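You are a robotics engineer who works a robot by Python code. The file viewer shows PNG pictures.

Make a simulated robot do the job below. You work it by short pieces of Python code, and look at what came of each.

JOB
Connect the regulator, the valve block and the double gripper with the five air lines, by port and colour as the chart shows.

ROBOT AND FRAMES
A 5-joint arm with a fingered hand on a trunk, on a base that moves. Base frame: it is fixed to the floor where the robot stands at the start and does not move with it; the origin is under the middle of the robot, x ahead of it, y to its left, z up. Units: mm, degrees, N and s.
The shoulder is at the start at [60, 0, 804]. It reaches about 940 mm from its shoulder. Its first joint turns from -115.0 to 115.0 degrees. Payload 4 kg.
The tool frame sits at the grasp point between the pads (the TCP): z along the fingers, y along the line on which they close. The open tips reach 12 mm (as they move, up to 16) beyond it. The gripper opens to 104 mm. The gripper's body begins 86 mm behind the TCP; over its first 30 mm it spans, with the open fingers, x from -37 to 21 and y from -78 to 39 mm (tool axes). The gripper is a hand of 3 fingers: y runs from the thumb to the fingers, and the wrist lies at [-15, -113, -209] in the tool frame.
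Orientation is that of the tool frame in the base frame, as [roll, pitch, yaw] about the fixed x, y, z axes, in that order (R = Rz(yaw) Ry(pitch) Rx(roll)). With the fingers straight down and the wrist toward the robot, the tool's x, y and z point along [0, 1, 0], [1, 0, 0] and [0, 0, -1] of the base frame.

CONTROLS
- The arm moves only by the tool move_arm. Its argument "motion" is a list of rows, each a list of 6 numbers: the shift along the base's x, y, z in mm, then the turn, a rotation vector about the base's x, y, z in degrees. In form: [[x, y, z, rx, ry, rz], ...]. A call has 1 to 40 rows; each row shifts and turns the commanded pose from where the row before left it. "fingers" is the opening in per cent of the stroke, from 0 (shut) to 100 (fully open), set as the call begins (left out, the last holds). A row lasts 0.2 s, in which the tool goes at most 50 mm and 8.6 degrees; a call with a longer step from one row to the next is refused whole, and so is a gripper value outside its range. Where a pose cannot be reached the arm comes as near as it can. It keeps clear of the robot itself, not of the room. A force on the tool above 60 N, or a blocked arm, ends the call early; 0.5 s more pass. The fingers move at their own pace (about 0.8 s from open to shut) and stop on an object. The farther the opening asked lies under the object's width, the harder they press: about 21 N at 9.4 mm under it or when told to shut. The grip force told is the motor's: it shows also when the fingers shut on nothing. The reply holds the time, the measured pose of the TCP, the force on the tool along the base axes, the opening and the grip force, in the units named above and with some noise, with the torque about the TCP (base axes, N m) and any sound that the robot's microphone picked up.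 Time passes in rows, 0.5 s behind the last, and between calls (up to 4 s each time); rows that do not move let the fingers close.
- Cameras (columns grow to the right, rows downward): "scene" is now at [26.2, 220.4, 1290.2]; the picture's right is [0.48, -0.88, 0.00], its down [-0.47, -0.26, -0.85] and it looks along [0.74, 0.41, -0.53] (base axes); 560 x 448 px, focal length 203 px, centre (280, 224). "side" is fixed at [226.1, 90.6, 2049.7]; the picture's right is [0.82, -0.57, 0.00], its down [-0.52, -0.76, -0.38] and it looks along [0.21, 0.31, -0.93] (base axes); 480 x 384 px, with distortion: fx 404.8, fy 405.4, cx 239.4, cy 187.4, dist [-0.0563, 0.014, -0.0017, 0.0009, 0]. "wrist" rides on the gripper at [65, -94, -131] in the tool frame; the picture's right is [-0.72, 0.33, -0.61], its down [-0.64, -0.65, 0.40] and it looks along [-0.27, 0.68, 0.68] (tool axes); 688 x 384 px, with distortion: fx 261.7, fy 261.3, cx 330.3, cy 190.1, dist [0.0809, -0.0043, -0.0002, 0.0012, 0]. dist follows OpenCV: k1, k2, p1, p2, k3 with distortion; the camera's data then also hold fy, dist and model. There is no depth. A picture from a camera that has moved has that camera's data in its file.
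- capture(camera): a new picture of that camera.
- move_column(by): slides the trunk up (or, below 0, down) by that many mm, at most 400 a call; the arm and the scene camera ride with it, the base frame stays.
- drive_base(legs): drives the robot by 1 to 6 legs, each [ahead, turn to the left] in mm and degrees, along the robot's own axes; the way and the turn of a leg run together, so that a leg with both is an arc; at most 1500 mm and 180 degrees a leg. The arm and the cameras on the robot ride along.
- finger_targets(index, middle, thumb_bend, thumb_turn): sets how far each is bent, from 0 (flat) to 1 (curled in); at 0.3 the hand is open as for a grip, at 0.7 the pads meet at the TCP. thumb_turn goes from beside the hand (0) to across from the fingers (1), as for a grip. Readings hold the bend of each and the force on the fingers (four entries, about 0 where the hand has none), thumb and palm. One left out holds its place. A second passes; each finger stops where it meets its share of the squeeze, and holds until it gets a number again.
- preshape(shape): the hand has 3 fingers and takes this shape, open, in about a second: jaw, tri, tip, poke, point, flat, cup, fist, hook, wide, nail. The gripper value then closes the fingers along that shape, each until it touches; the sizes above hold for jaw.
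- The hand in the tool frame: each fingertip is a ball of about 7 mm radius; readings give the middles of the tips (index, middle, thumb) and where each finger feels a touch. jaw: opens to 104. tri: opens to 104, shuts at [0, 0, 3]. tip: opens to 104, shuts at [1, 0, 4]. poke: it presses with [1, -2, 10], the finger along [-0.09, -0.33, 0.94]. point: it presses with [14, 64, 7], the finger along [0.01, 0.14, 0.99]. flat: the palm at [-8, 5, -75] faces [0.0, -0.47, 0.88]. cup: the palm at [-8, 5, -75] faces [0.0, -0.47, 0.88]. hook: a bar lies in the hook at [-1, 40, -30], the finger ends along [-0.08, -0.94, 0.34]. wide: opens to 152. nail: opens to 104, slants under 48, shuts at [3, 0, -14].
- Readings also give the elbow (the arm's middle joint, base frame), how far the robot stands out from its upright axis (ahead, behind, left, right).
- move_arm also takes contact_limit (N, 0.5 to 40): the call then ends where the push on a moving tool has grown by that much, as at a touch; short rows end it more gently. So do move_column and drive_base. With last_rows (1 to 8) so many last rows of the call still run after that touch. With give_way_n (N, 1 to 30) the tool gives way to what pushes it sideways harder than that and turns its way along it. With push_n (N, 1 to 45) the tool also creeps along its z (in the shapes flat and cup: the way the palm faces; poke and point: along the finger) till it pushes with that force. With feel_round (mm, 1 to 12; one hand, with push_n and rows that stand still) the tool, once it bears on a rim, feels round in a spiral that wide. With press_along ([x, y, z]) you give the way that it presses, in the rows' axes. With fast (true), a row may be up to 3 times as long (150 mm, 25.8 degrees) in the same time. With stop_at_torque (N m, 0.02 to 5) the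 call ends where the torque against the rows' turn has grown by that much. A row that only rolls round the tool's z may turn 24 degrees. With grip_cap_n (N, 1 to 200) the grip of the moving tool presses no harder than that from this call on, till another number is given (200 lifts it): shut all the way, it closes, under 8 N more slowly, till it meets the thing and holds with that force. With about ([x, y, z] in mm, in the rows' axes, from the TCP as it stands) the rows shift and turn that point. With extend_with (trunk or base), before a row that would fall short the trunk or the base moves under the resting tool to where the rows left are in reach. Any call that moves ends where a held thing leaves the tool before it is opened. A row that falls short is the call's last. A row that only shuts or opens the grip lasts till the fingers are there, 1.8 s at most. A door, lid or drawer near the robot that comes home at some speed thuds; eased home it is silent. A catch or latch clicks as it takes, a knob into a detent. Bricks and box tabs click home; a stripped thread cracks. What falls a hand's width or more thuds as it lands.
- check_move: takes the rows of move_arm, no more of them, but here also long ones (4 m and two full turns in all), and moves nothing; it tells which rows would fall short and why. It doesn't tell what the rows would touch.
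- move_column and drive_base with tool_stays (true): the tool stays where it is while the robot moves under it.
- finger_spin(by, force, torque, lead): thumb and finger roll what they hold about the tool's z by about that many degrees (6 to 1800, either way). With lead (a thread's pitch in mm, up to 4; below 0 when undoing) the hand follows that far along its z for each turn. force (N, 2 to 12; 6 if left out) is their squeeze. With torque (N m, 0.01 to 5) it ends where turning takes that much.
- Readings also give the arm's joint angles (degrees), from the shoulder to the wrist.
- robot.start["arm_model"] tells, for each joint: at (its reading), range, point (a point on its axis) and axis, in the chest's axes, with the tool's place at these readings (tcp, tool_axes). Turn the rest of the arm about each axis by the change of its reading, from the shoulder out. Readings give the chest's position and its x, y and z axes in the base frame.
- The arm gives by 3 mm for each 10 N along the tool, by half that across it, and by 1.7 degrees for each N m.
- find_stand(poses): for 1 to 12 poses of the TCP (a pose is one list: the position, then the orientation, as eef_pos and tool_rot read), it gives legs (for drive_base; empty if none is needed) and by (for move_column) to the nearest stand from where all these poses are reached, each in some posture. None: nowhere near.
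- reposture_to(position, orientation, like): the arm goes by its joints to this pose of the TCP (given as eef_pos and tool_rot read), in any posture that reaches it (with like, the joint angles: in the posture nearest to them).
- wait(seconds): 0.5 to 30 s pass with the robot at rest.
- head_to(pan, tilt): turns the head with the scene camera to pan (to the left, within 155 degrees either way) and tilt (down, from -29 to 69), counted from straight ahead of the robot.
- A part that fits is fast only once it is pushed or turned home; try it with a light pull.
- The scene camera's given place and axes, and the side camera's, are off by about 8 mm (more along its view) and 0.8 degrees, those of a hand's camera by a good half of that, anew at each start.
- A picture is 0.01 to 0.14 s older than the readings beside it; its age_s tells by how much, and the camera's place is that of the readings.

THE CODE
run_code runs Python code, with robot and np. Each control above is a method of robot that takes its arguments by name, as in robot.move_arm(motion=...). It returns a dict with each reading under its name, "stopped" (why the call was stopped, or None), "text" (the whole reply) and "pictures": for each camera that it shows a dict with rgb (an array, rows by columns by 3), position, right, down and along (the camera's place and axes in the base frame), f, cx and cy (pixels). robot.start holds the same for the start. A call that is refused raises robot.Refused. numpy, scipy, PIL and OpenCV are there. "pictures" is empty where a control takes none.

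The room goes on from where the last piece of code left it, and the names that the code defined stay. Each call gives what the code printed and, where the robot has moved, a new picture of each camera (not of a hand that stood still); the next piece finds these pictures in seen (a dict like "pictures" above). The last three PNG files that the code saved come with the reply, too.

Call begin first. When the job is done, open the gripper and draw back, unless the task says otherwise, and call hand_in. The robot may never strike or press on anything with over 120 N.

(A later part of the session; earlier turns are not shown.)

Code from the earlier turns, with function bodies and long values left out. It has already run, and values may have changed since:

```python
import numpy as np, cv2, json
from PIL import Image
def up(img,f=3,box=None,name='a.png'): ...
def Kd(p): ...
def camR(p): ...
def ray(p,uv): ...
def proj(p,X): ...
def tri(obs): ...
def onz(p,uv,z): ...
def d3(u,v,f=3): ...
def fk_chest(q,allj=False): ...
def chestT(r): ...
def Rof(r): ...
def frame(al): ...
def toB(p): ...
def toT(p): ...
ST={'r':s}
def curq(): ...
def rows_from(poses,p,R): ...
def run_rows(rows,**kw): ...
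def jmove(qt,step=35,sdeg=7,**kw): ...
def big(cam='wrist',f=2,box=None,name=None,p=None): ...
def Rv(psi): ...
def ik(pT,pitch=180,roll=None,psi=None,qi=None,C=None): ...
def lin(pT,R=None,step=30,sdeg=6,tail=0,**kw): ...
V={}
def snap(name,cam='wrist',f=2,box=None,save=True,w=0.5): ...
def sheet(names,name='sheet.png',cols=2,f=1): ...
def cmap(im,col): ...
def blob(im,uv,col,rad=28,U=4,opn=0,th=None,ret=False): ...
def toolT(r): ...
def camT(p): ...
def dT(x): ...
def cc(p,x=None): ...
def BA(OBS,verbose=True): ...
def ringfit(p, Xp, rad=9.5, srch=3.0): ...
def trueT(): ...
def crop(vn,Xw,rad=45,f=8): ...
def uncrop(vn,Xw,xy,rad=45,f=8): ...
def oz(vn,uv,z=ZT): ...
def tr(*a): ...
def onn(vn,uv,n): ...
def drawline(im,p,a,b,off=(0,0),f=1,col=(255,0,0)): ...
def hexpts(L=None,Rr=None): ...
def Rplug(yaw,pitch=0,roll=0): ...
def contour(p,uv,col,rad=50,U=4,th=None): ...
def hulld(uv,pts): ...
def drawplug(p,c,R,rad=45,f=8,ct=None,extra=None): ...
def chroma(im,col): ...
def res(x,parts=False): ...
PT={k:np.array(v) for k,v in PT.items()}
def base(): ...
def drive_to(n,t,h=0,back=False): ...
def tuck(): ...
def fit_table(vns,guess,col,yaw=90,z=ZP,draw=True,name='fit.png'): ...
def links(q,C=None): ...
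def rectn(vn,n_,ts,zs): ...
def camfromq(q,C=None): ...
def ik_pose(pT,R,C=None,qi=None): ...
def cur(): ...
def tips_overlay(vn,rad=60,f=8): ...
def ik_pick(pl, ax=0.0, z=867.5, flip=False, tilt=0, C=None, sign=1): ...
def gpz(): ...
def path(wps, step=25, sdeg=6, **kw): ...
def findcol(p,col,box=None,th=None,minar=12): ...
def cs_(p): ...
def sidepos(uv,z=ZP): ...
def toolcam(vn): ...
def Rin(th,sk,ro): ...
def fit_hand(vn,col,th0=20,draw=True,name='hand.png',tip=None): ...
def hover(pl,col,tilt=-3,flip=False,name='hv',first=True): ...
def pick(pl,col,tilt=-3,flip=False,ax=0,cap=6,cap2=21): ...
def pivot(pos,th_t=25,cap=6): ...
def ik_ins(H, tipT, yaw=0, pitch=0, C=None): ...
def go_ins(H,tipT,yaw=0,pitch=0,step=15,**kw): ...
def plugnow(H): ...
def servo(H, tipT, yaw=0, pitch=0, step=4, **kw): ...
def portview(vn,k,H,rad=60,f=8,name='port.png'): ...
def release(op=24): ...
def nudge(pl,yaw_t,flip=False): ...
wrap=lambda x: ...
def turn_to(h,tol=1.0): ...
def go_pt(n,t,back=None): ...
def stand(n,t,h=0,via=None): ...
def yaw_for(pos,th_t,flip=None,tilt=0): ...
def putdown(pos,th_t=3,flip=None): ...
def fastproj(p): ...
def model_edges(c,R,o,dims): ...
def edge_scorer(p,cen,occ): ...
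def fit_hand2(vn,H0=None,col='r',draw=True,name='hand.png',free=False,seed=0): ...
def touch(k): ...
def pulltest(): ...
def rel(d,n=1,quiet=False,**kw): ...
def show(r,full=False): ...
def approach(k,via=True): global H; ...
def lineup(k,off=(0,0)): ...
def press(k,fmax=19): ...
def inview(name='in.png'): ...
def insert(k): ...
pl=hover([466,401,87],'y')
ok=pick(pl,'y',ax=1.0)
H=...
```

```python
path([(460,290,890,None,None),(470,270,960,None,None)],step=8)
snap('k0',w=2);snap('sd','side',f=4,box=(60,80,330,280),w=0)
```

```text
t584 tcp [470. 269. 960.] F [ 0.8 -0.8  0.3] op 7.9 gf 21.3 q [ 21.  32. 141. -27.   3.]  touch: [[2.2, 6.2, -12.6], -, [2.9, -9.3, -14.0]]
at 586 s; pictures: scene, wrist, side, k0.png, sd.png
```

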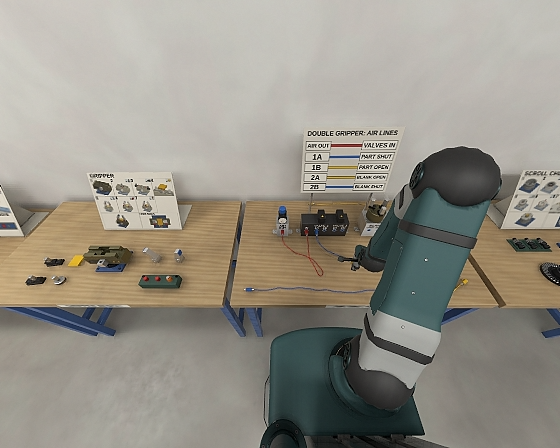

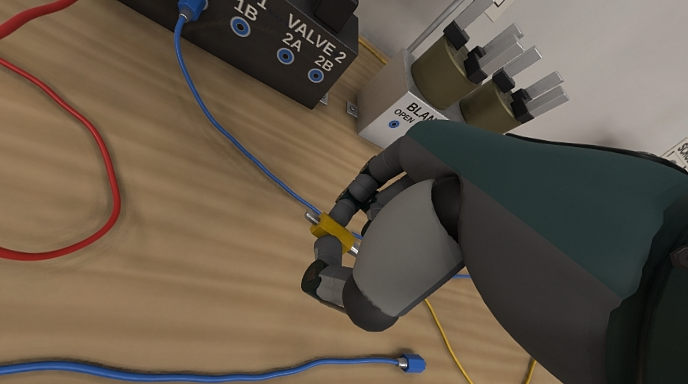

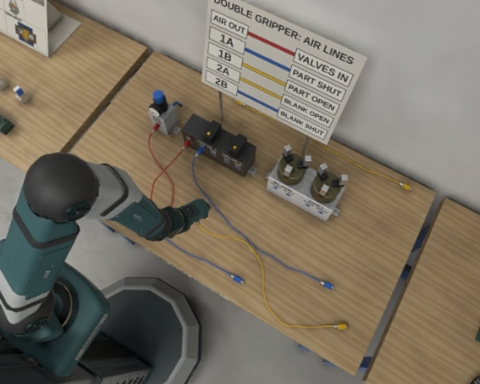

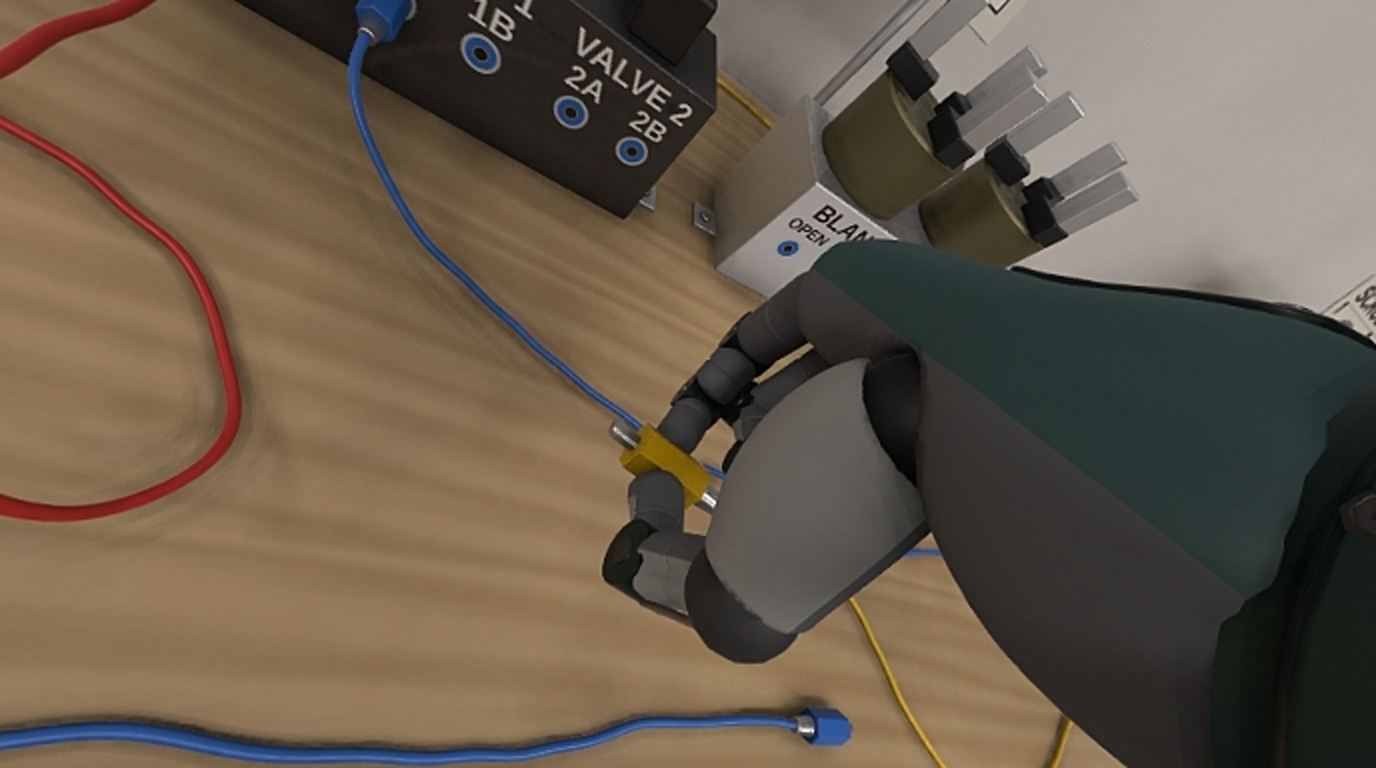

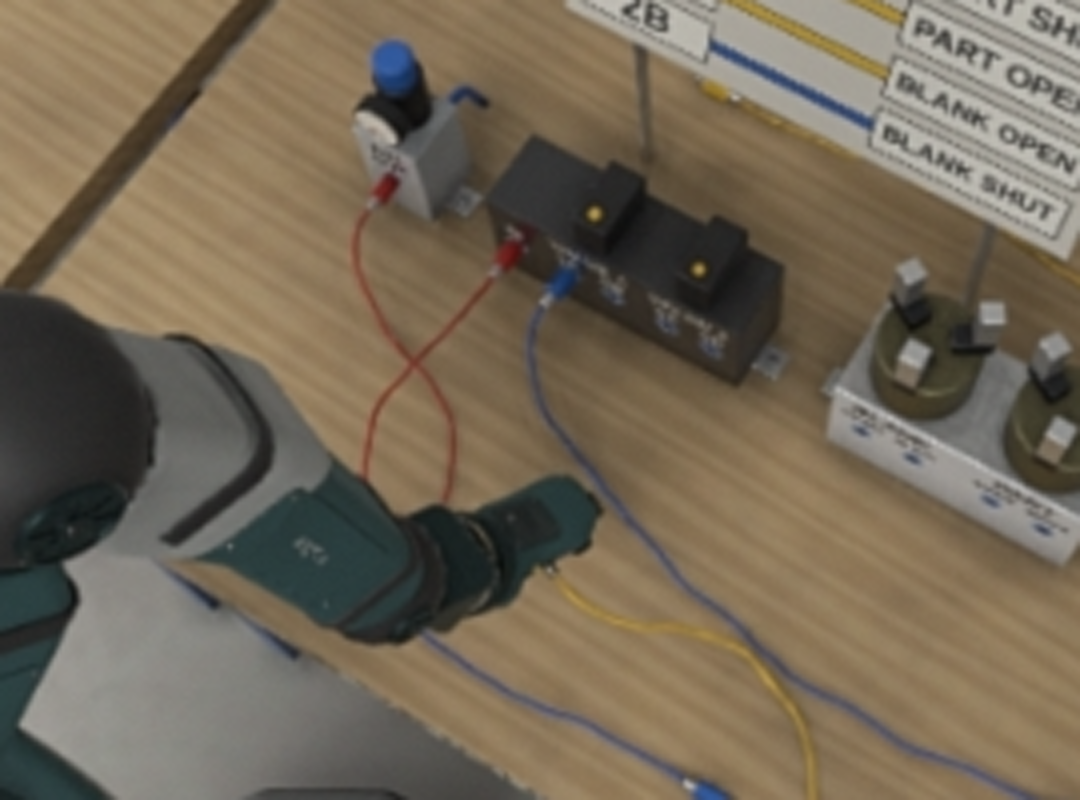

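```python
path([(485,295,930,None,None)],step=12)
pivot([490,300],th_t=29,cap=5)
H=fit_hand('pv1','y',th0=18,draw=False);H['x'][5]=36;H['x'][3]=19;H['x'][4]=-4;H=fit_hand2('pv1',H,name='hand0.png')
path([(510,320,950,145,60)],step=15)
approach('1B')
```

```text
t587 tcp [483. 296. 928.] F [-0.3  0.8  0.1] op 7.9 gf 21.3 q [ 17.  39. 138. -32.   3.]  touch: [[1.6, 6.5, -13.1], -, [2.5, -8.6, -13.7]]
yaw [40.11] [ 17.7   62.6  134.42 -62.72  42.65] 29.000000005713915 [0. 0. 0. 0. 0.]
t589 tcp [497. 303. 882.] F [ 0.5  0.9 -1.3] op 7.9 gf 20.8 q [ 18.  57. 138. -60.  42.]  touch: [[2.1, 5.9, -13.2], -, [2.1, -8.1, -13.2]]
t591 tcp [496. 301. 864.] F [ 0.6 -0.3  0.2] op 7.6 gf 20.5 q [ 18.  60. 136. -62.  42.]  touch: [[2.6, 4.7, -14.5], -, [3.7, -9.2, -13.5]]
t594 tcp [496. 302. 854.] F [1.2 0.7 1.3] op 7.8 gf 4.9 q [ 18.  62. 134. -62.  42.] stopped in row 13: the force on the tool changed by as much as was ask touch: [[3.4, 6.3, -14.1], -, [3.6, -7.8, -14.3]]
[490.83 298.08 868.18]
t595 tcp [496. 302. 854.] F [-0.   0.9  1.2] op 6.2 gf 21.6 q [ 18.  62. 134. -62.  42.]  touch: [[6.1, 5.5, -12.5], -, [2.9, -8.1, -15.3]]
t596 tcp [495. 302. 889.] F [ 0.3  0.7 -0.2] op 5.8 gf 20.8 q [ 18.  55. 139. -60.  42.]  touch: [[5.7, 5.4, -13.9], -, [2.8, -7.9, -14.2]]
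[18.6, 0.0, 0.1, 0.0, 19.2, 0.0]
in hand: c [  2.26  -1.16 -10.95] theta 32.8 skew -0.5 roll 25 tip [20.25 -1.36  0.63] cost 10.74
pv1 c [  4.81  -1.96 -14.18] theta 23.9 skew -4.6 roll 35 tip [24.31 -3.67 -5.54] score 0.399 []
t599 tcp [510. 322. 948.] F [0.1 0.2 0.1] op 5.9 gf 20.5 q [ 15.  39. 140. -33.  60.]  touch: [[5.6, 4.6, -13.5], -, [4.7, -8.4, -14.1]]
t602 tcp [597. 359. 918.] F [ 0.1 -0.4 -0.5] op 5.9 gf 20.7 q [  8.  46. 116.   2. 101.]  touch: [[4.6, 5.8, -13.7], -, [4.9, -9.0, -13.1]]
t604 tcp [639. 360. 897.] F [-0.2 -0.1 -0.4] op 5.9 gf 21.5 q [  7.  52. 106.   6. 102.]  touch: [[5.4, 6.8, -14.5], -, [5.7, -8.3, -13.9]]
j0 c [  6.29  -2.59 -14.73] theta 20.8 skew -0.3 roll 37 tip [26.29 -2.69 -7.13] score 0.426 []
(array([659.18, 351.16, 910.97]), array([-5.44,  0.24]))
t606 tcp [646. 360. 895.] F [ 0.2 -0.4  0.2] op 5.9 gf 21.3 q [  7.  53. 104.   7.  96.]  touch: [[5.3, 6.6, -13.6], -, [4.9, -7.8, -14.0]]
  tip [665.34 353.47 909.75] [-0.14  0.21]
j1 c [  6.39  -2.52 -14.66] theta 20.8 skew -0.6 roll 37 tip [26.39 -2.76 -7.05] score 0.439 []
(array([665.39, 353.74, 909.87]), array([ 0.12, -0.01]))
at 606 s; pictures: scene, wrist, side, hand0.png, hand.png, port.png
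```

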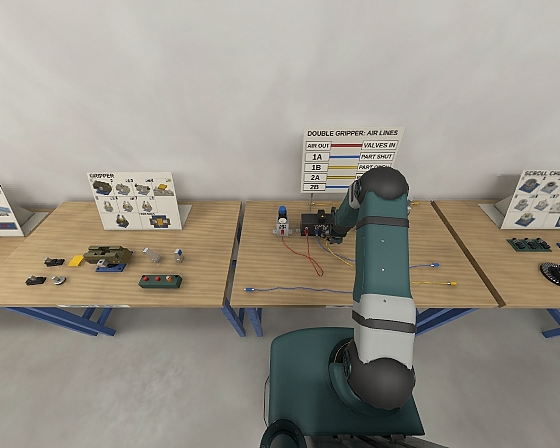

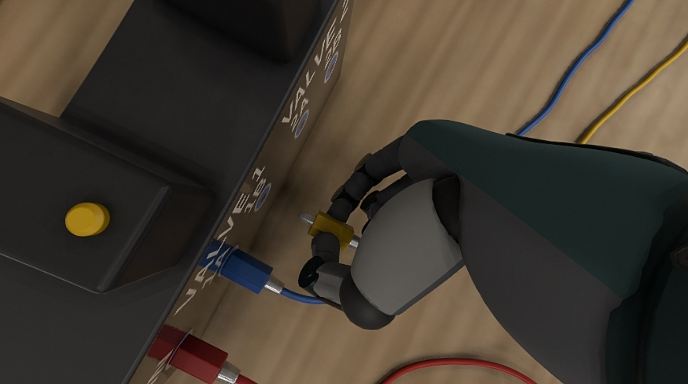

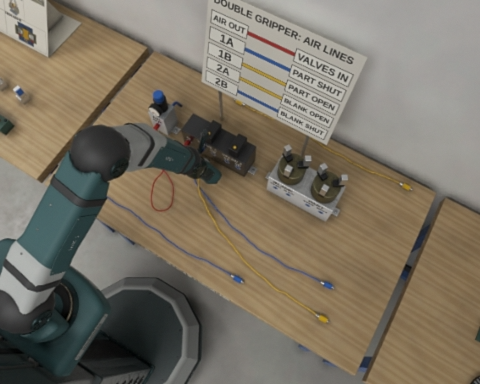

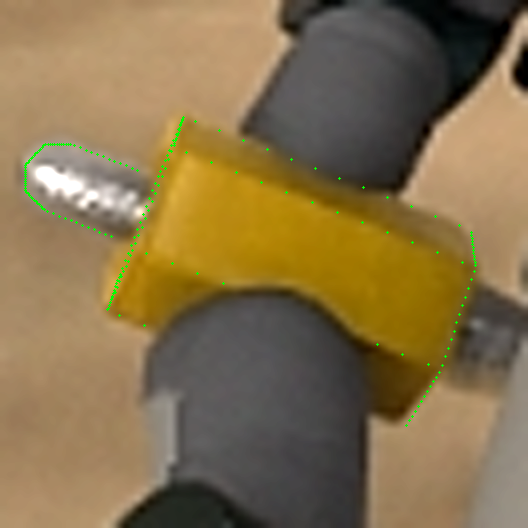

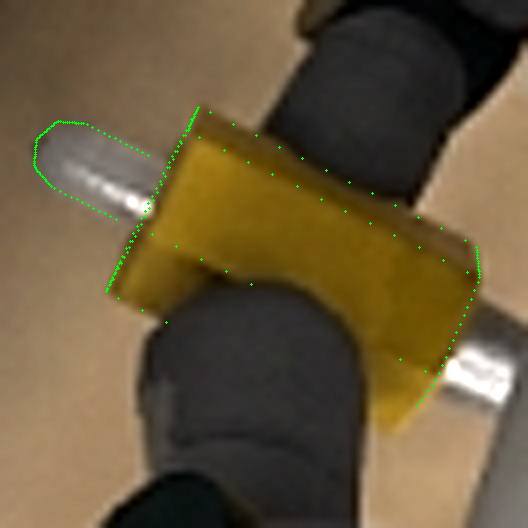

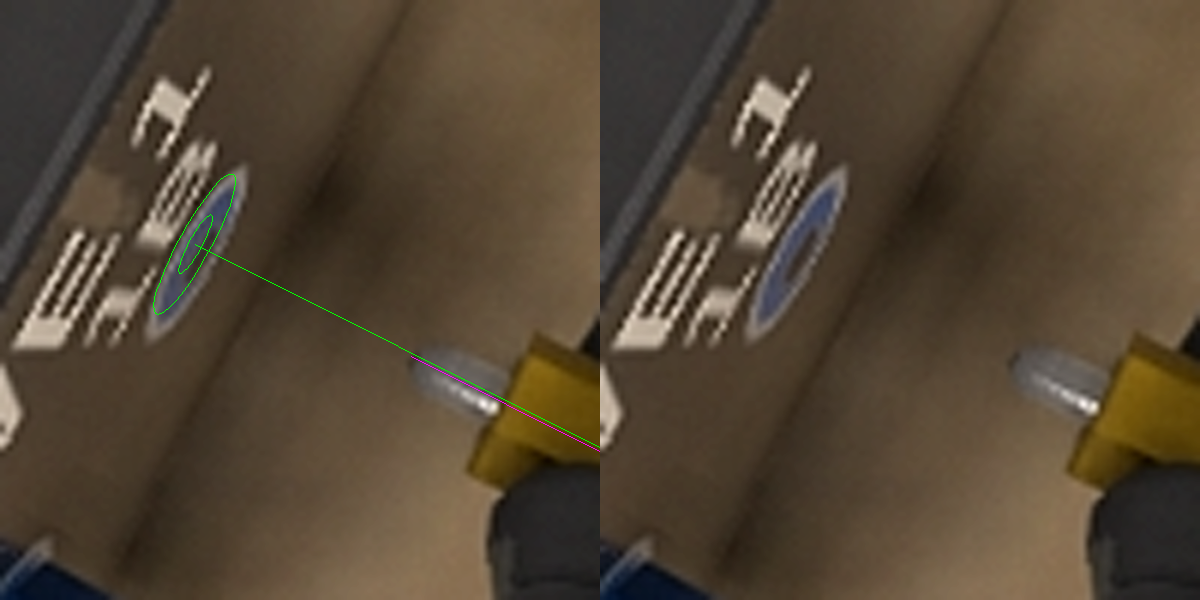

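```python
ok=insert('1B')
if ok:
    release(22);path([(590,380,1020,160,20)]);snap('k0')
```

```text
rel [ 9.7 -0.3  0.3] tip [676.23 352.6  909.77] F [ 0.23 -0.22 -0.1 ] gf 20.9  []
  rel [4.9 0.5 0.4] tip [680.54 352.61 910.68] F [1.12 0.04 0.2 ] gf 21.4  []
  rel [ 5.6  0.5 -0.3] tip [685.51 353.33 909.78] F [-0.61 -0.38  0.7 ] gf 20.9  []
  rel [10  0  0] tip [693.06 354.04 910.2 ] F [-0.61 -0.38  0.  ] gf 21.4 STOP []
depth 3.9629146317083723 lateral [ 0.74 -0.1 ]
  rel [3. 0. 0.] tip [694.06 353.69 910.32] F [-4.77  0.87  1.2 ] gf 21.4  []
  rel [3. 0. 0.] tip [695.45 353.06 909.71] F [-6.8   0.04  1.2 ] gf 20.8  []
  rel [3. 0. 0.] tip [697.45 353.07 909.2 ] F [-9.54  0.31 -0.4 ] gf 21.1  []
  rel [3. 0. 0.] tip [699.83 353.62 910.19] F [-13.95  -0.42  -0.7 ] gf 21.5  []
  rel [1.5 0.  0. ] tip [702.99 352.27 910.12] F [-11.77  -1.2    1.4 ] gf 21.3  ['heard: snap']
snapped True
  rel [1.5 0.  0. ] tip [703.29 352.19 909.82] F [-13.93   2.98   2.8 ] gf 21.4  []
  rel [-3  0  0] tip [703.   352.1  910.03] F [-8.91  0.24  1.4 ] gf 21.3  []
  rel [-3  0  0] tip [701.   352.15 910.42] F [-3.78 -0.8   0.7 ] gf 21.1  []
  rel [-3  0  0] tip [700.   354.09 910.7 ] F [ 5.47 -0.31  0.9 ] gf 20.5  []
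HOLDS
  rel [3.5 0.  0. ] tip [700.35 353.82 909.71] F [-1.36  0.63  1.7 ] gf 21.2  []
t623 tcp [680. 360. 895.] F [-2.5 -1.4  0.1] op 23.4 gf 0.0 q [ 7. 56. 96. 11. 97.]  touch: [-, [-6.0, -1.1, -25.5], -]
t624 tcp [664. 344. 918.] F [0.4 0.6 1. ] op 23.3 gf 0.0 q [  8.  52. 101.  11.  95.]  
t626 tcp [615. 344. 959.] F [ 0.2 -0.5  0.3] op 23.3 gf 0.1 q [  9.  42. 114.   8.  95.]  
t629 tcp [ 590.  379. 1021.] F [ 0.9 -0.2  0.7] op 23.3 gf 0.0 q [  5.  32. 114.  15.  20.]
at 630 s; pictures: scene, wrist, side, in.png, k0.png
```

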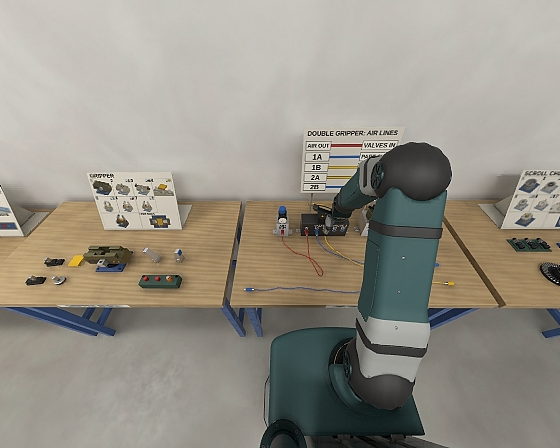

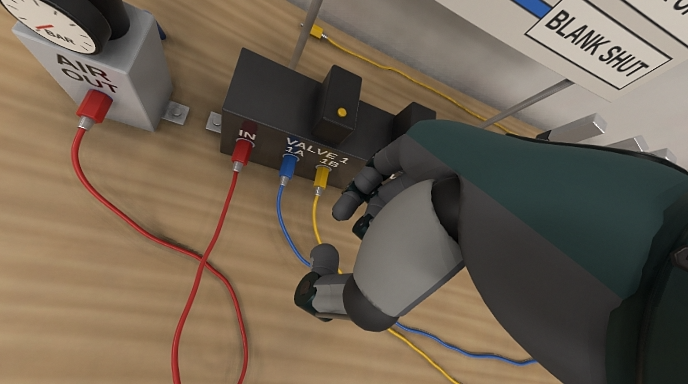

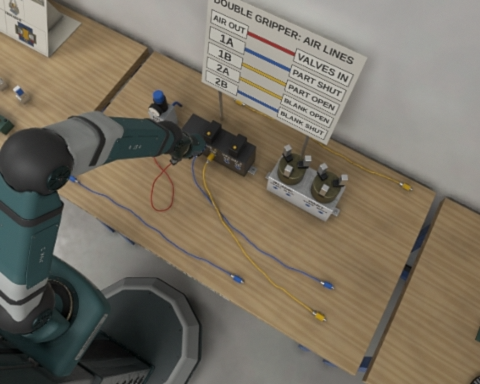

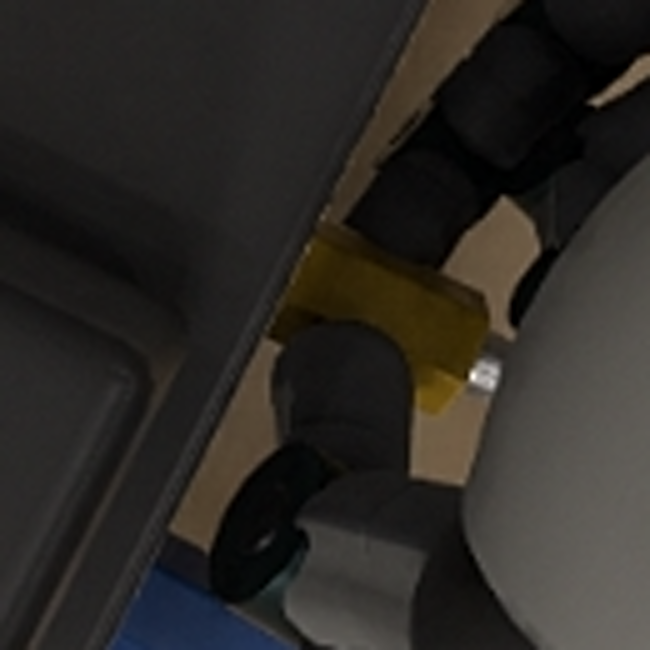

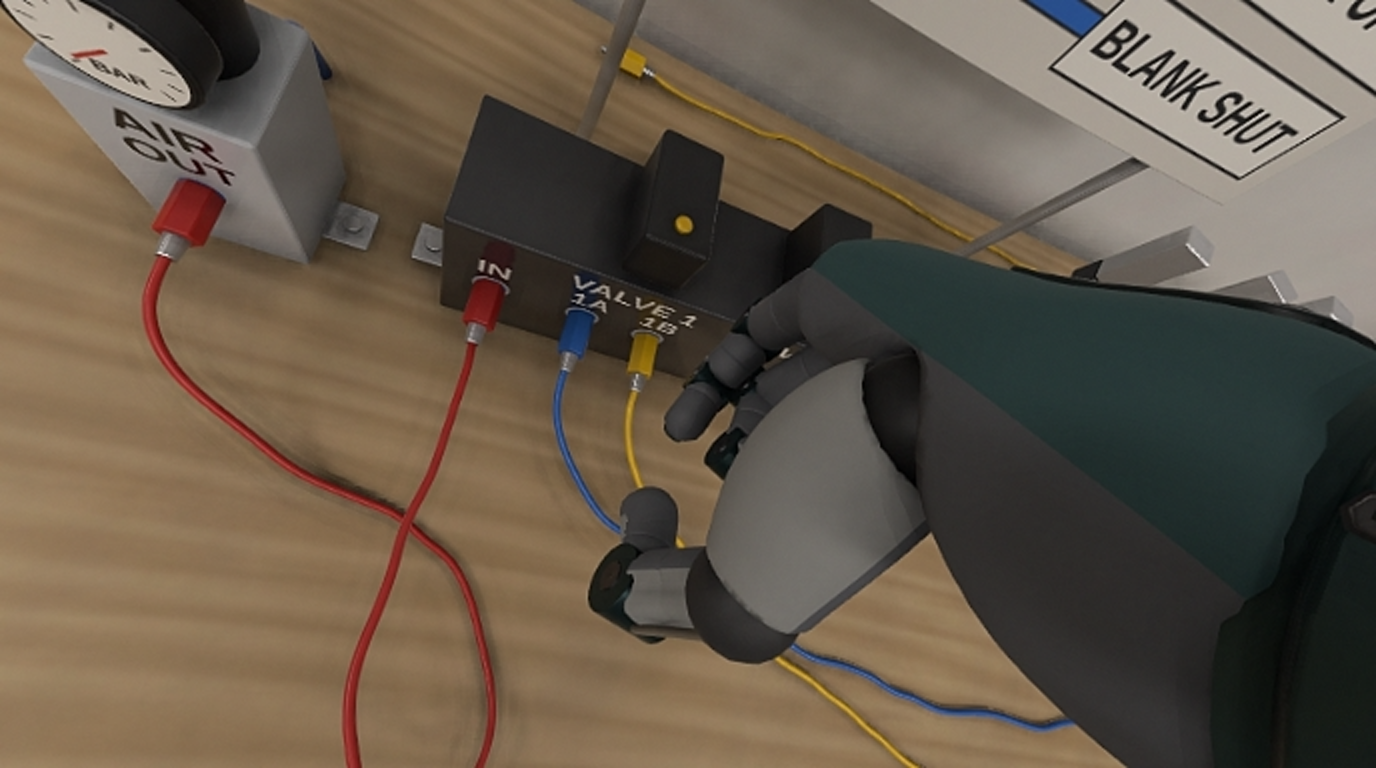

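```python
jmove([0,15,115,50,0])
stand(80,-130)
for dz in(-180,-120):
    C=chestT(ST['r']);C[2,3]+=dz
    for tl in(-3,3): print(dz,tl,ik_pick([924,-222,80],tilt=tl,C=C)[:3])
print(fit_table(['f3','f4'],[924,-222],'y',yaw=-100))
```

```text
t632 tcp [ 477.  409. 1138.] F [-0.  -0.1 -0.2] op 23.3 gf 0.1 q [ -0.  15. 116.  50.   0.]  
base [  81.95 -126.4     0.02 1254.9 ]
-180 -3 (array([ 8.34, 72.77, 34.84, 38.33,  2.1 ]), np.float64(1.1786427411794367), array([-0., -0., -0., -0., -0.]))
-180 3 (array([ 8.34, 67.09, 47.99, 24.86,  2.1 ]), np.float64(1.3547575566504821), array([0., 0., 0., 0., 0.]))
-120 -3 (array([ 8.34, 79.28, 31.89, 34.76,  2.1 ]), np.float64(1.1786292521671677), array([-0.,  0.,  0., -0.,  0.]))
-120 3 (array([ 8.34, 73.5 , 45.52, 20.92,  2.1 ]), np.float64(1.354742055434182), array([ 0.,  0., -0., -0., -0.]))
plug [ 924.4  -222.71  -95.42] med res 0.48
[ 924.4  -222.71  -95.42]
at 644 s; pictures: scene, wrist, side, fit.png
```

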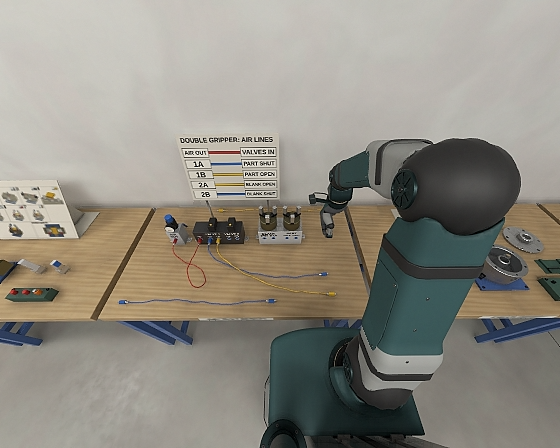

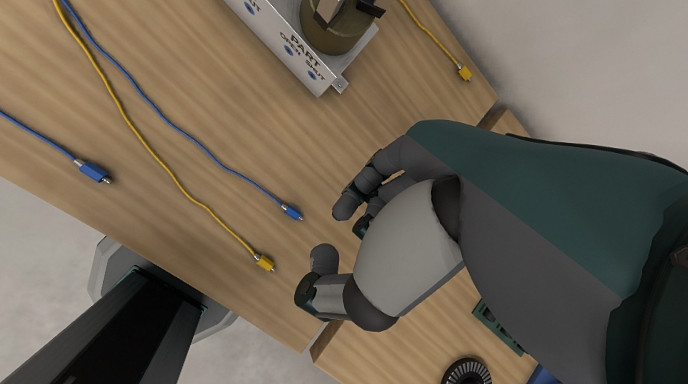

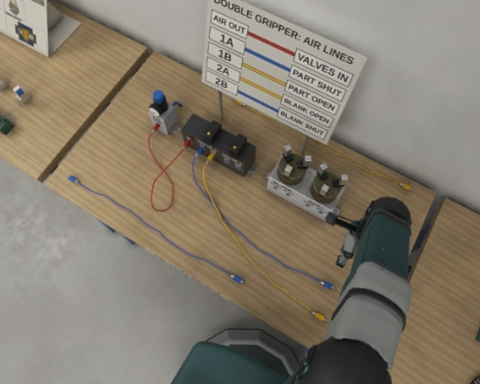

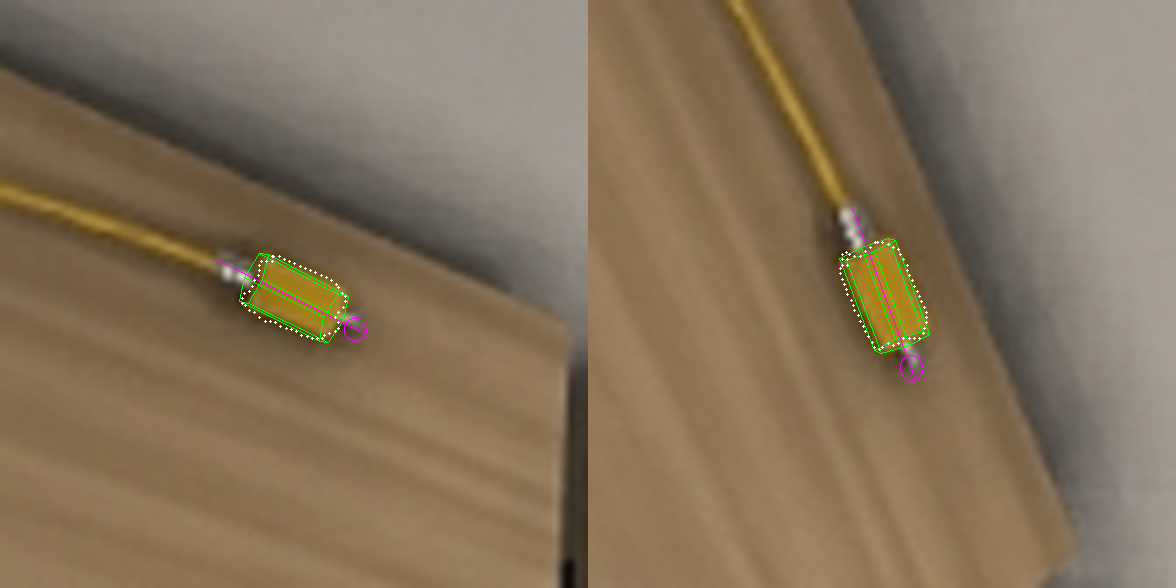

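```python
show(robot.move_column(by=-150))
pl=np.array([924.4,-222.7,84.6])
q,th,e,T=ik_pick(pl,tilt=-2);pp=toT(T[:3,3]);pt=q[1]+q[2]+q[3];print(q,th,links(q))
path([(700,-215,1020,pt,q[4]),(880,pp[1],930,pt,q[4])],step=20,fingers=24)
path([(899,pp[1],920,pt,q[4])],step=4,contact_limit=2.5)
r=path([(930,pp[1],915,pt,q[4])],step=1.3,contact_limit=2.0);print(gpz())
snap('hv')
```

```text
t647 tcp [ 524. -111.  987.] F [-0.   0.2 -0.3] op 23.3 gf 0.0 q [ -0.  15. 116.  50.   0.]  
[ 8.19 75.55 34.98 34.42 -3.47] -1.991691360327992 {'sh': array([ 141.64, -126.45, 1107.49]), 'el': array([ 476.16, -174.53, 1155.91]), 'wr': array([ 817.79, -223.55, 1066.5 ]), 'cam': array([ 841.47, -147.59,  984.99]), 'tcp': array([ 924.11, -225.79,  853.09])}
t652 tcp [ 881. -227.  929.] F [ 0.2 -0.3  0.6] op 24.6 gf 0.0 q [ 9. 57. 59. 30. -4.]  
t653 tcp [ 900. -227.  920.] F [-0.4 -0.1  0.2] op 24.6 gf 0.0 q [ 8. 62. 50. 33. -3.]  
t658 tcp [ 923. -226.  915.] F [-1.7  0.   0.3] op 24.6 gf 0.1 q [ 8. 69. 38. 38. -4.] stopped in row 20: the force on the tool changed by as much as was ask touch: [[3.0, 57.8, -40.5], -, -]
[ 922.54 -222.81  929.21]
at 658 s; pictures: scene, wrist, side, hv.png
```

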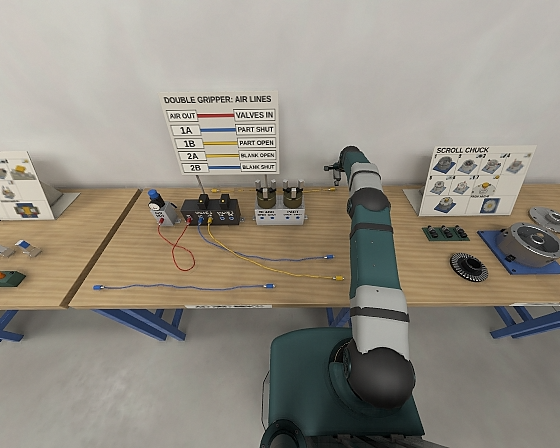

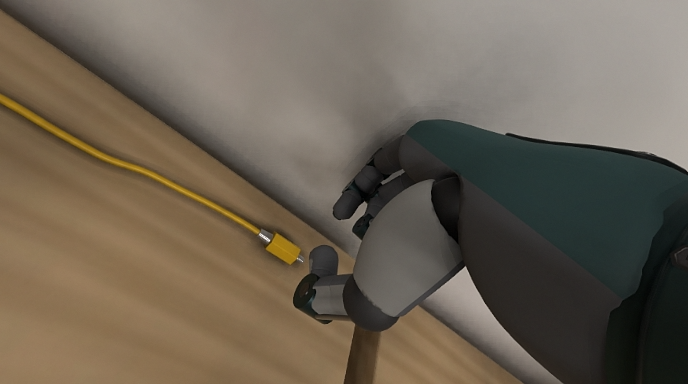

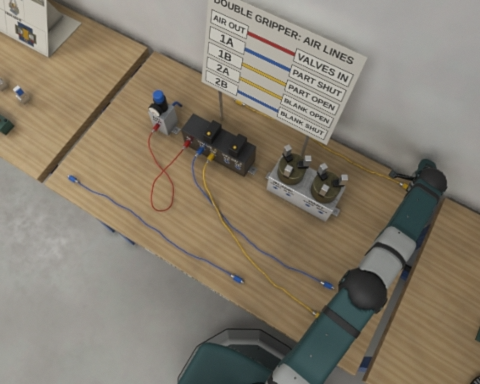

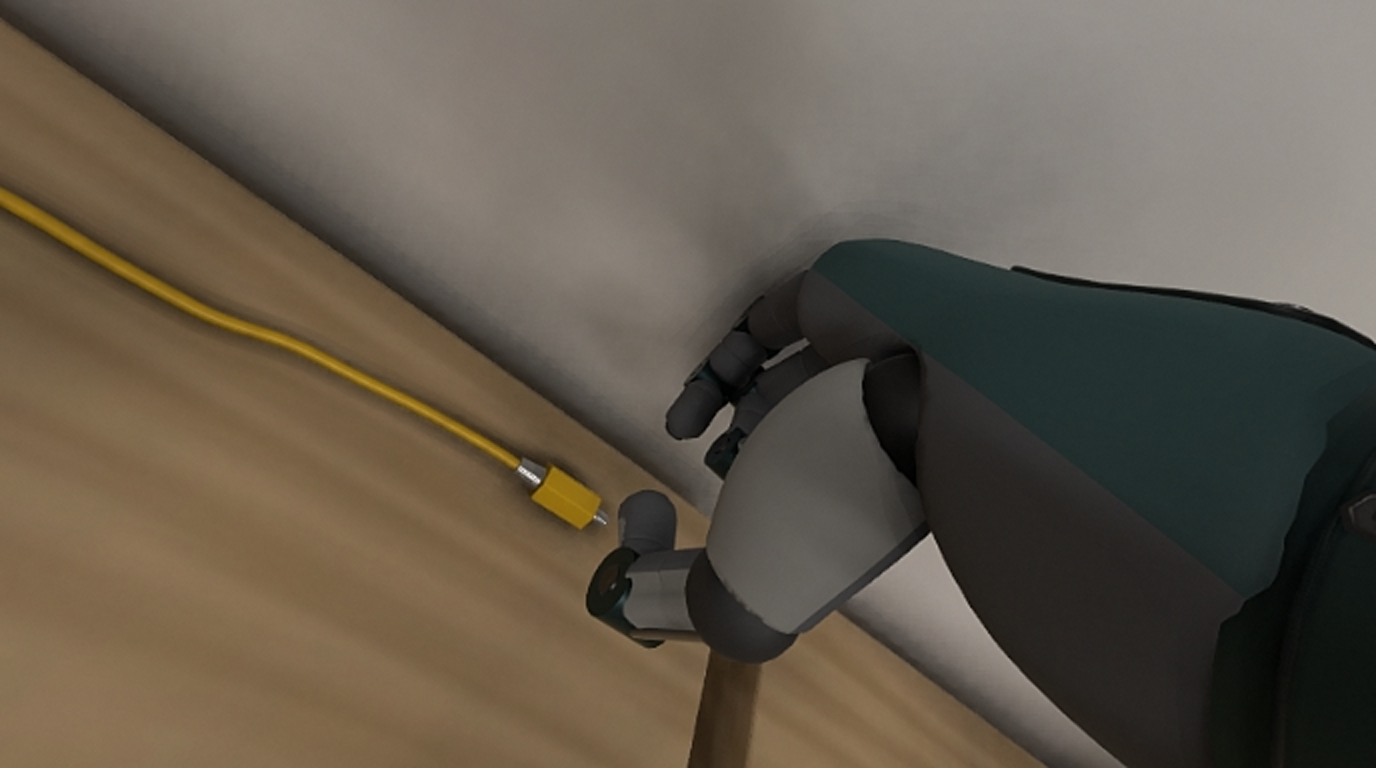

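```python
pl=fit_table(['hv'],pl,'y',yaw=84.6,draw=False)
path([(903,pp[1],912,None,None)],step=5)
r=show(robot.move_arm(motion=[[0]*6]*3,fingers=44));print(r['fingertips'])
yi=r['fingertips'][0][1]-7.5+.5;gn=pl[0]+7.8+4-yi;print('GP n',gn)
g=gpz();p0=toT(cur()[0]);lin(p0+[gn-g[0],pl[1]-g[1],890-g[2]],step=2.5,contact_limit=2.5);print(gpz())
g=gpz();p0=toT(cur()[0]);lin(p0+[gn-g[0],pl[1]-g[1],878-g[2]],step=2,contact_limit=2.5);print(gpz())
r=show(robot.move_arm(motion=[[0,0,-1.2,0,0,0]]*11,contact_limit=2.0));print(gpz())
snap('pk0',save=False,w=0);Image.fromarray(tips_overlay('pk0',rad=65,f=6)).save('tips.png')
```

```text
plug [ 924.41 -221.25   89.58] med res 0.57
t660 tcp [ 904. -226.  911.] F [ 0.4  0.1 -0.1] op 25.6 gf 0.1 q [ 8. 63. 49. 32. -4.]  
t661 tcp [ 904. -226.  911.] F [ 0.7  0.3 -0.7] op 44.9 gf 0.1 q [ 8. 63. 49. 32. -4.]  
[[1.5, 29.8, -13.8], [-8.5, -3.0, -46.6], [-0.7, -29.7, -14.9]]
GP n 913.4135607894658
t664 tcp [ 912. -224.  875.] F [ 0.6  1.  -0.2] op 44.9 gf 0.0 q [ 8. 69. 44. 32. -4.]  
[ 913.44 -220.83  888.71]
t666 tcp [ 912. -225.  865.] F [-0.6 -0.2  0.4] op 44.9 gf 0.1 q [ 8. 70. 44. 31. -4.]  
[ 912.51 -221.71  878.98]
t669 tcp [ 912. -224.  855.] F [-1.7 -0.4  1.4] op 44.9 gf 0.0 q [ 8. 71. 44. 30. -4.] stopped in row 11: the force on the tool changed by as much as was ask touch: [[4.8, 26.9, -5.8], -, -]
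[ 912.66 -221.1   869.62]
at 669 s; pictures: scene, wrist, side, tips.png
```

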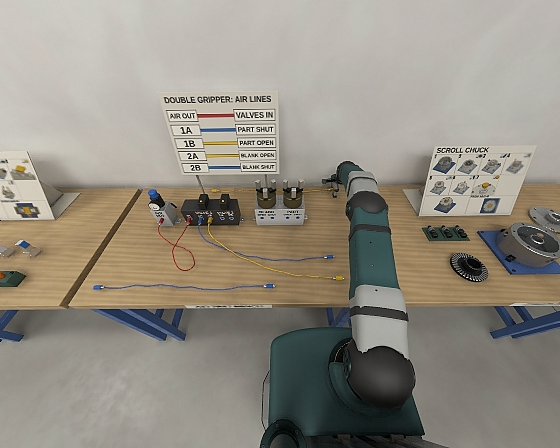

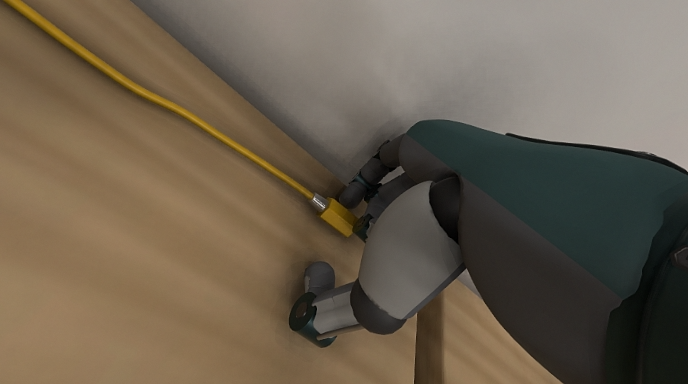

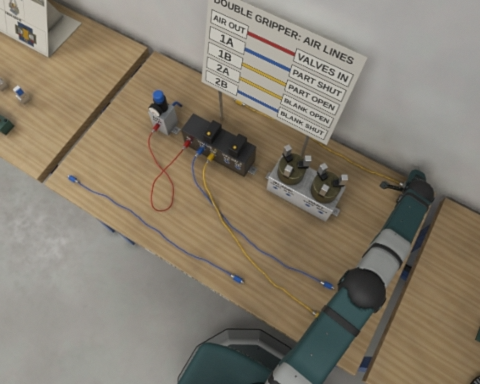

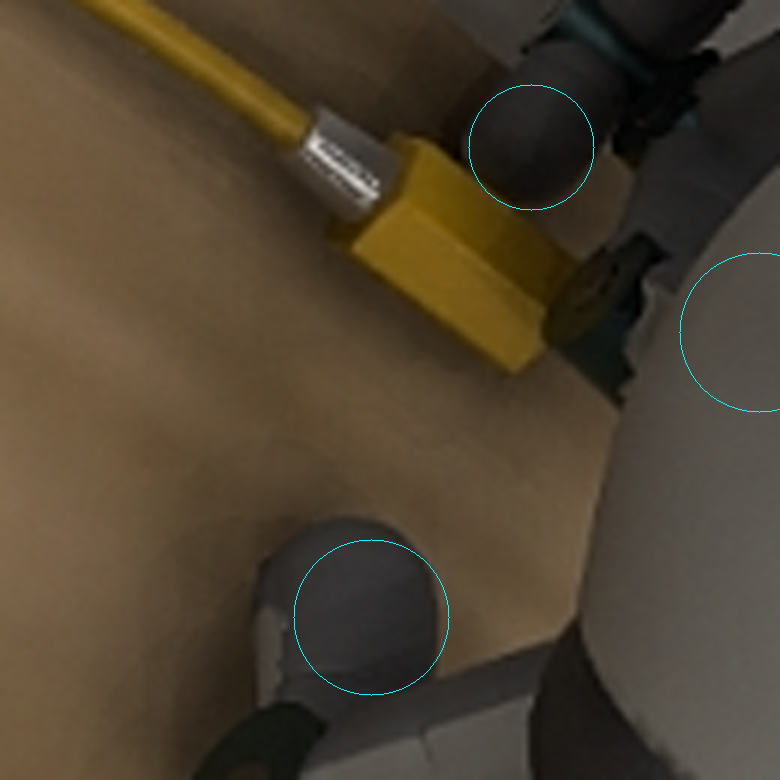

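```python
p0=toT(cur()[0]);lin(p0+[-30,0,1.2],step=2,contact_limit=4);print(gpz())
p0=toT(cur()[0]);lin(p0+[5,0,0],step=2.5);p0=toT(cur()[0]);lin(p0+[0,0,25],step=6)
r=show(robot.move_arm(motion=[[0]*6]*2,fingers=27))
pl=hover([898,-221,85],'y',first=False);print(ik_pick(pl,tilt=-3)[:3])
```

```text
t672 tcp [ 884. -224.  855.] F [-0.6  0.2  0.7] op 45.5 gf 0.0 q [ 8. 64. 58. 23. -4.]  
[ 883.61 -220.32  869.67]
t673 tcp [ 889. -224.  855.] F [ 0.6  0.6 -0.6] op 45.5 gf 0.0 q [ 8. 65. 56. 24. -4.]  
t675 tcp [ 889. -224.  881.] F [ 0.5 -0.3 -0.1] op 45.5 gf 0.1 q [ 8. 62. 56. 26. -4.]  
t676 tcp [ 889. -224.  881.] F [-0.6  0.2 -0.2] op 27.7 gf 0.1 q [ 8. 62. 56. 26. -4.]  
plan q [ 8.33 68.04 49.55 28.34 -4.13] theta -2.3 err 0.0
t677 tcp [ 896. -246.  884.] F [0.3 0.3 0.1] op 28.5 gf 0.1 q [10. 65. 50. 31. -4.]  
plug [ 899.15 -220.47   73.44] med res 0.64
(array([ 8.75, 67.37, 51.44, 26.81,  9.82]), np.float64(5.542980287626668), array([-0., -0.,  0., -0.,  0.]))
at 678 s; pictures: scene, wrist, side, fit.png
```

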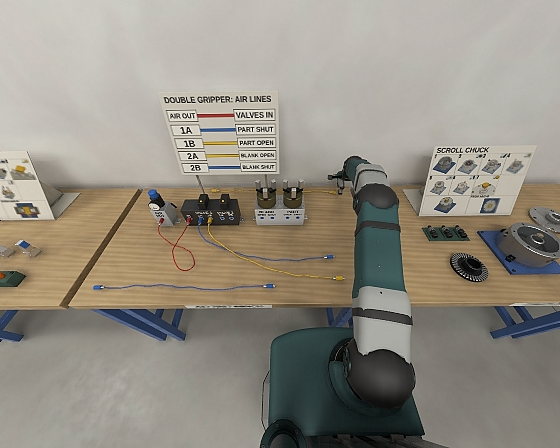

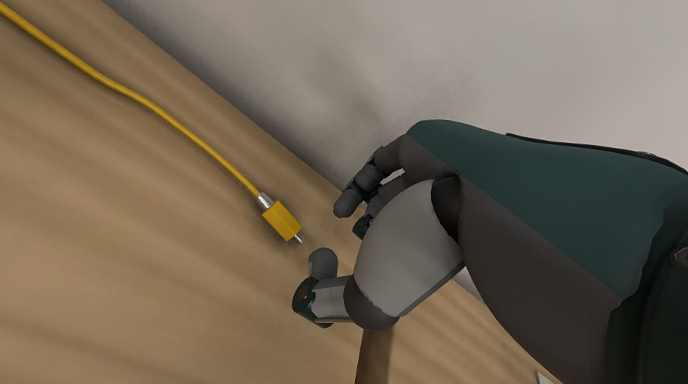

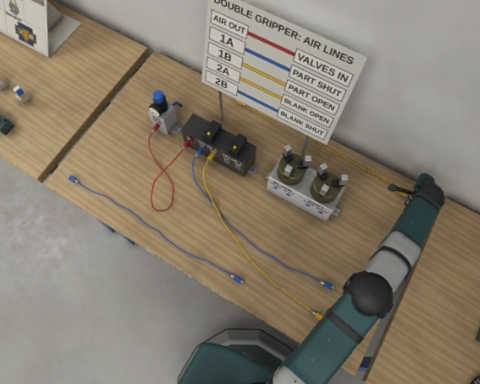

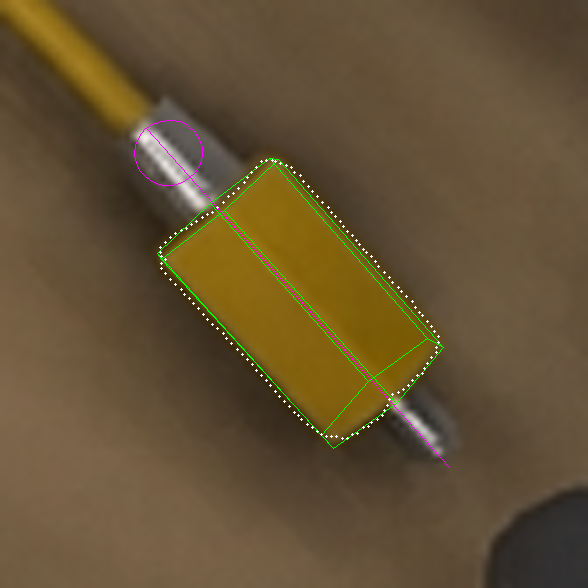

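```python
ok=pick(pl,'y',cap2=16)
if ok:
    r=path([(885,-235,1000,None,None),(875,-270,1150,None,None)],step=10,contact_limit=4)
    snap('sd','side',f=3,box=(180,40,480,260))
for yaw in(-100,-90,-80,-70):
    print(yaw,ik_pick([530,-140,yaw],tilt=-3,flip=True)[:3])
```

```text
theta 5.5 err 0.0
t680 tcp [ 898. -220.  871.] F [ 0.3 -0.   0.1] op 28.5 gf 0.1 q [ 9. 66. 52. 28. 10.]  
t681 tcp [ 896. -222.  865.] F [ 0.9 -0.5  0.9] op 28.5 gf 0.1 q [ 9. 66. 52. 28. 10.]  
t684 tcp [ 899. -222.  855.] F [ 0.  -0.4  0.4] op 29.4 gf 0.0 q [ 9. 67. 52. 27. 10.] stopped in row 11: the force on the tool changed by as much as was ask touch: [[1.6, 21.7, -6.6], -, -]
touch at [ 898.56 -219.78  868.35] xy err [-0.59  0.69]
t686 tcp [ 897. -221.  853.] F [-1.3  0.3  2.1] op 10.0 gf 6.2 q [ 9. 67. 52. 27. 10.]  touch: [[4.1, 7.1, -14.9], -, [3.0, -8.6, -13.3]]
[ 898.79 -220.16  867.24]
t687 tcp [ 899. -221.  860.] F [-0.9  0.2  0. ] op 10.0 gf 5.6 q [ 9. 66. 52. 27. 10.]  touch: [[2.3, 5.9, -14.9], -, [3.1, -9.5, -12.9]]
t688 tcp [ 899. -221.  860.] F [ 0.3 -0.7  0.3] op 8.4 gf 15.8 q [ 9. 66. 52. 27. 10.]  touch: [[3.1, 6.6, -15.4], -, [2.8, -8.5, -13.9]]
t689 tcp [ 899. -222.  881.] F [ 0.9 -0.4 -0.5] op 8.0 gf 16.3 q [ 9. 65. 52. 29. 10.]  touch: [[3.5, 6.1, -13.3], -, [3.2, -7.5, -14.1]]
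[13.8, 0.0, 0.1, 0.0, 13.7, 0.1]
t702 tcp [ 875. -269. 1151.] F [-0.3  0.9  0. ] op 7.8 gf 15.7 q [13. 52. 31. 62. 10.]  touch: [[3.0, 5.6, -13.9], -, [3.4, -8.8, -14.3]]
-100 (array([  -1.48,   43.25,  100.91,   70.66, -165.56]), np.float64(8.20194194049604), array([0., 0., 0., 0., 0.]))
-90 (array([  -3.07,   42.39,  102.09,   69.77, -172.  ]), np.float64(4.661168038361102), array([ -6.2 ,  11.79,   0.  , -17.24,   0.05]))
-80 (array([  0.39,  41.82, 102.63,  70.21, 167.  ]), np.float64(-7.38229752483811), array([ 0.,  0.,  0., -0., -0.]))
-70 (array([  1.54,  43.04, 100.93,  73.11, 152.7 ]), np.float64(-16.104371369674908), array([ 0.,  0., -0.,  0.,  0.]))
at 702 s; pictures: scene, wrist, side, tips.png, sd.png
```

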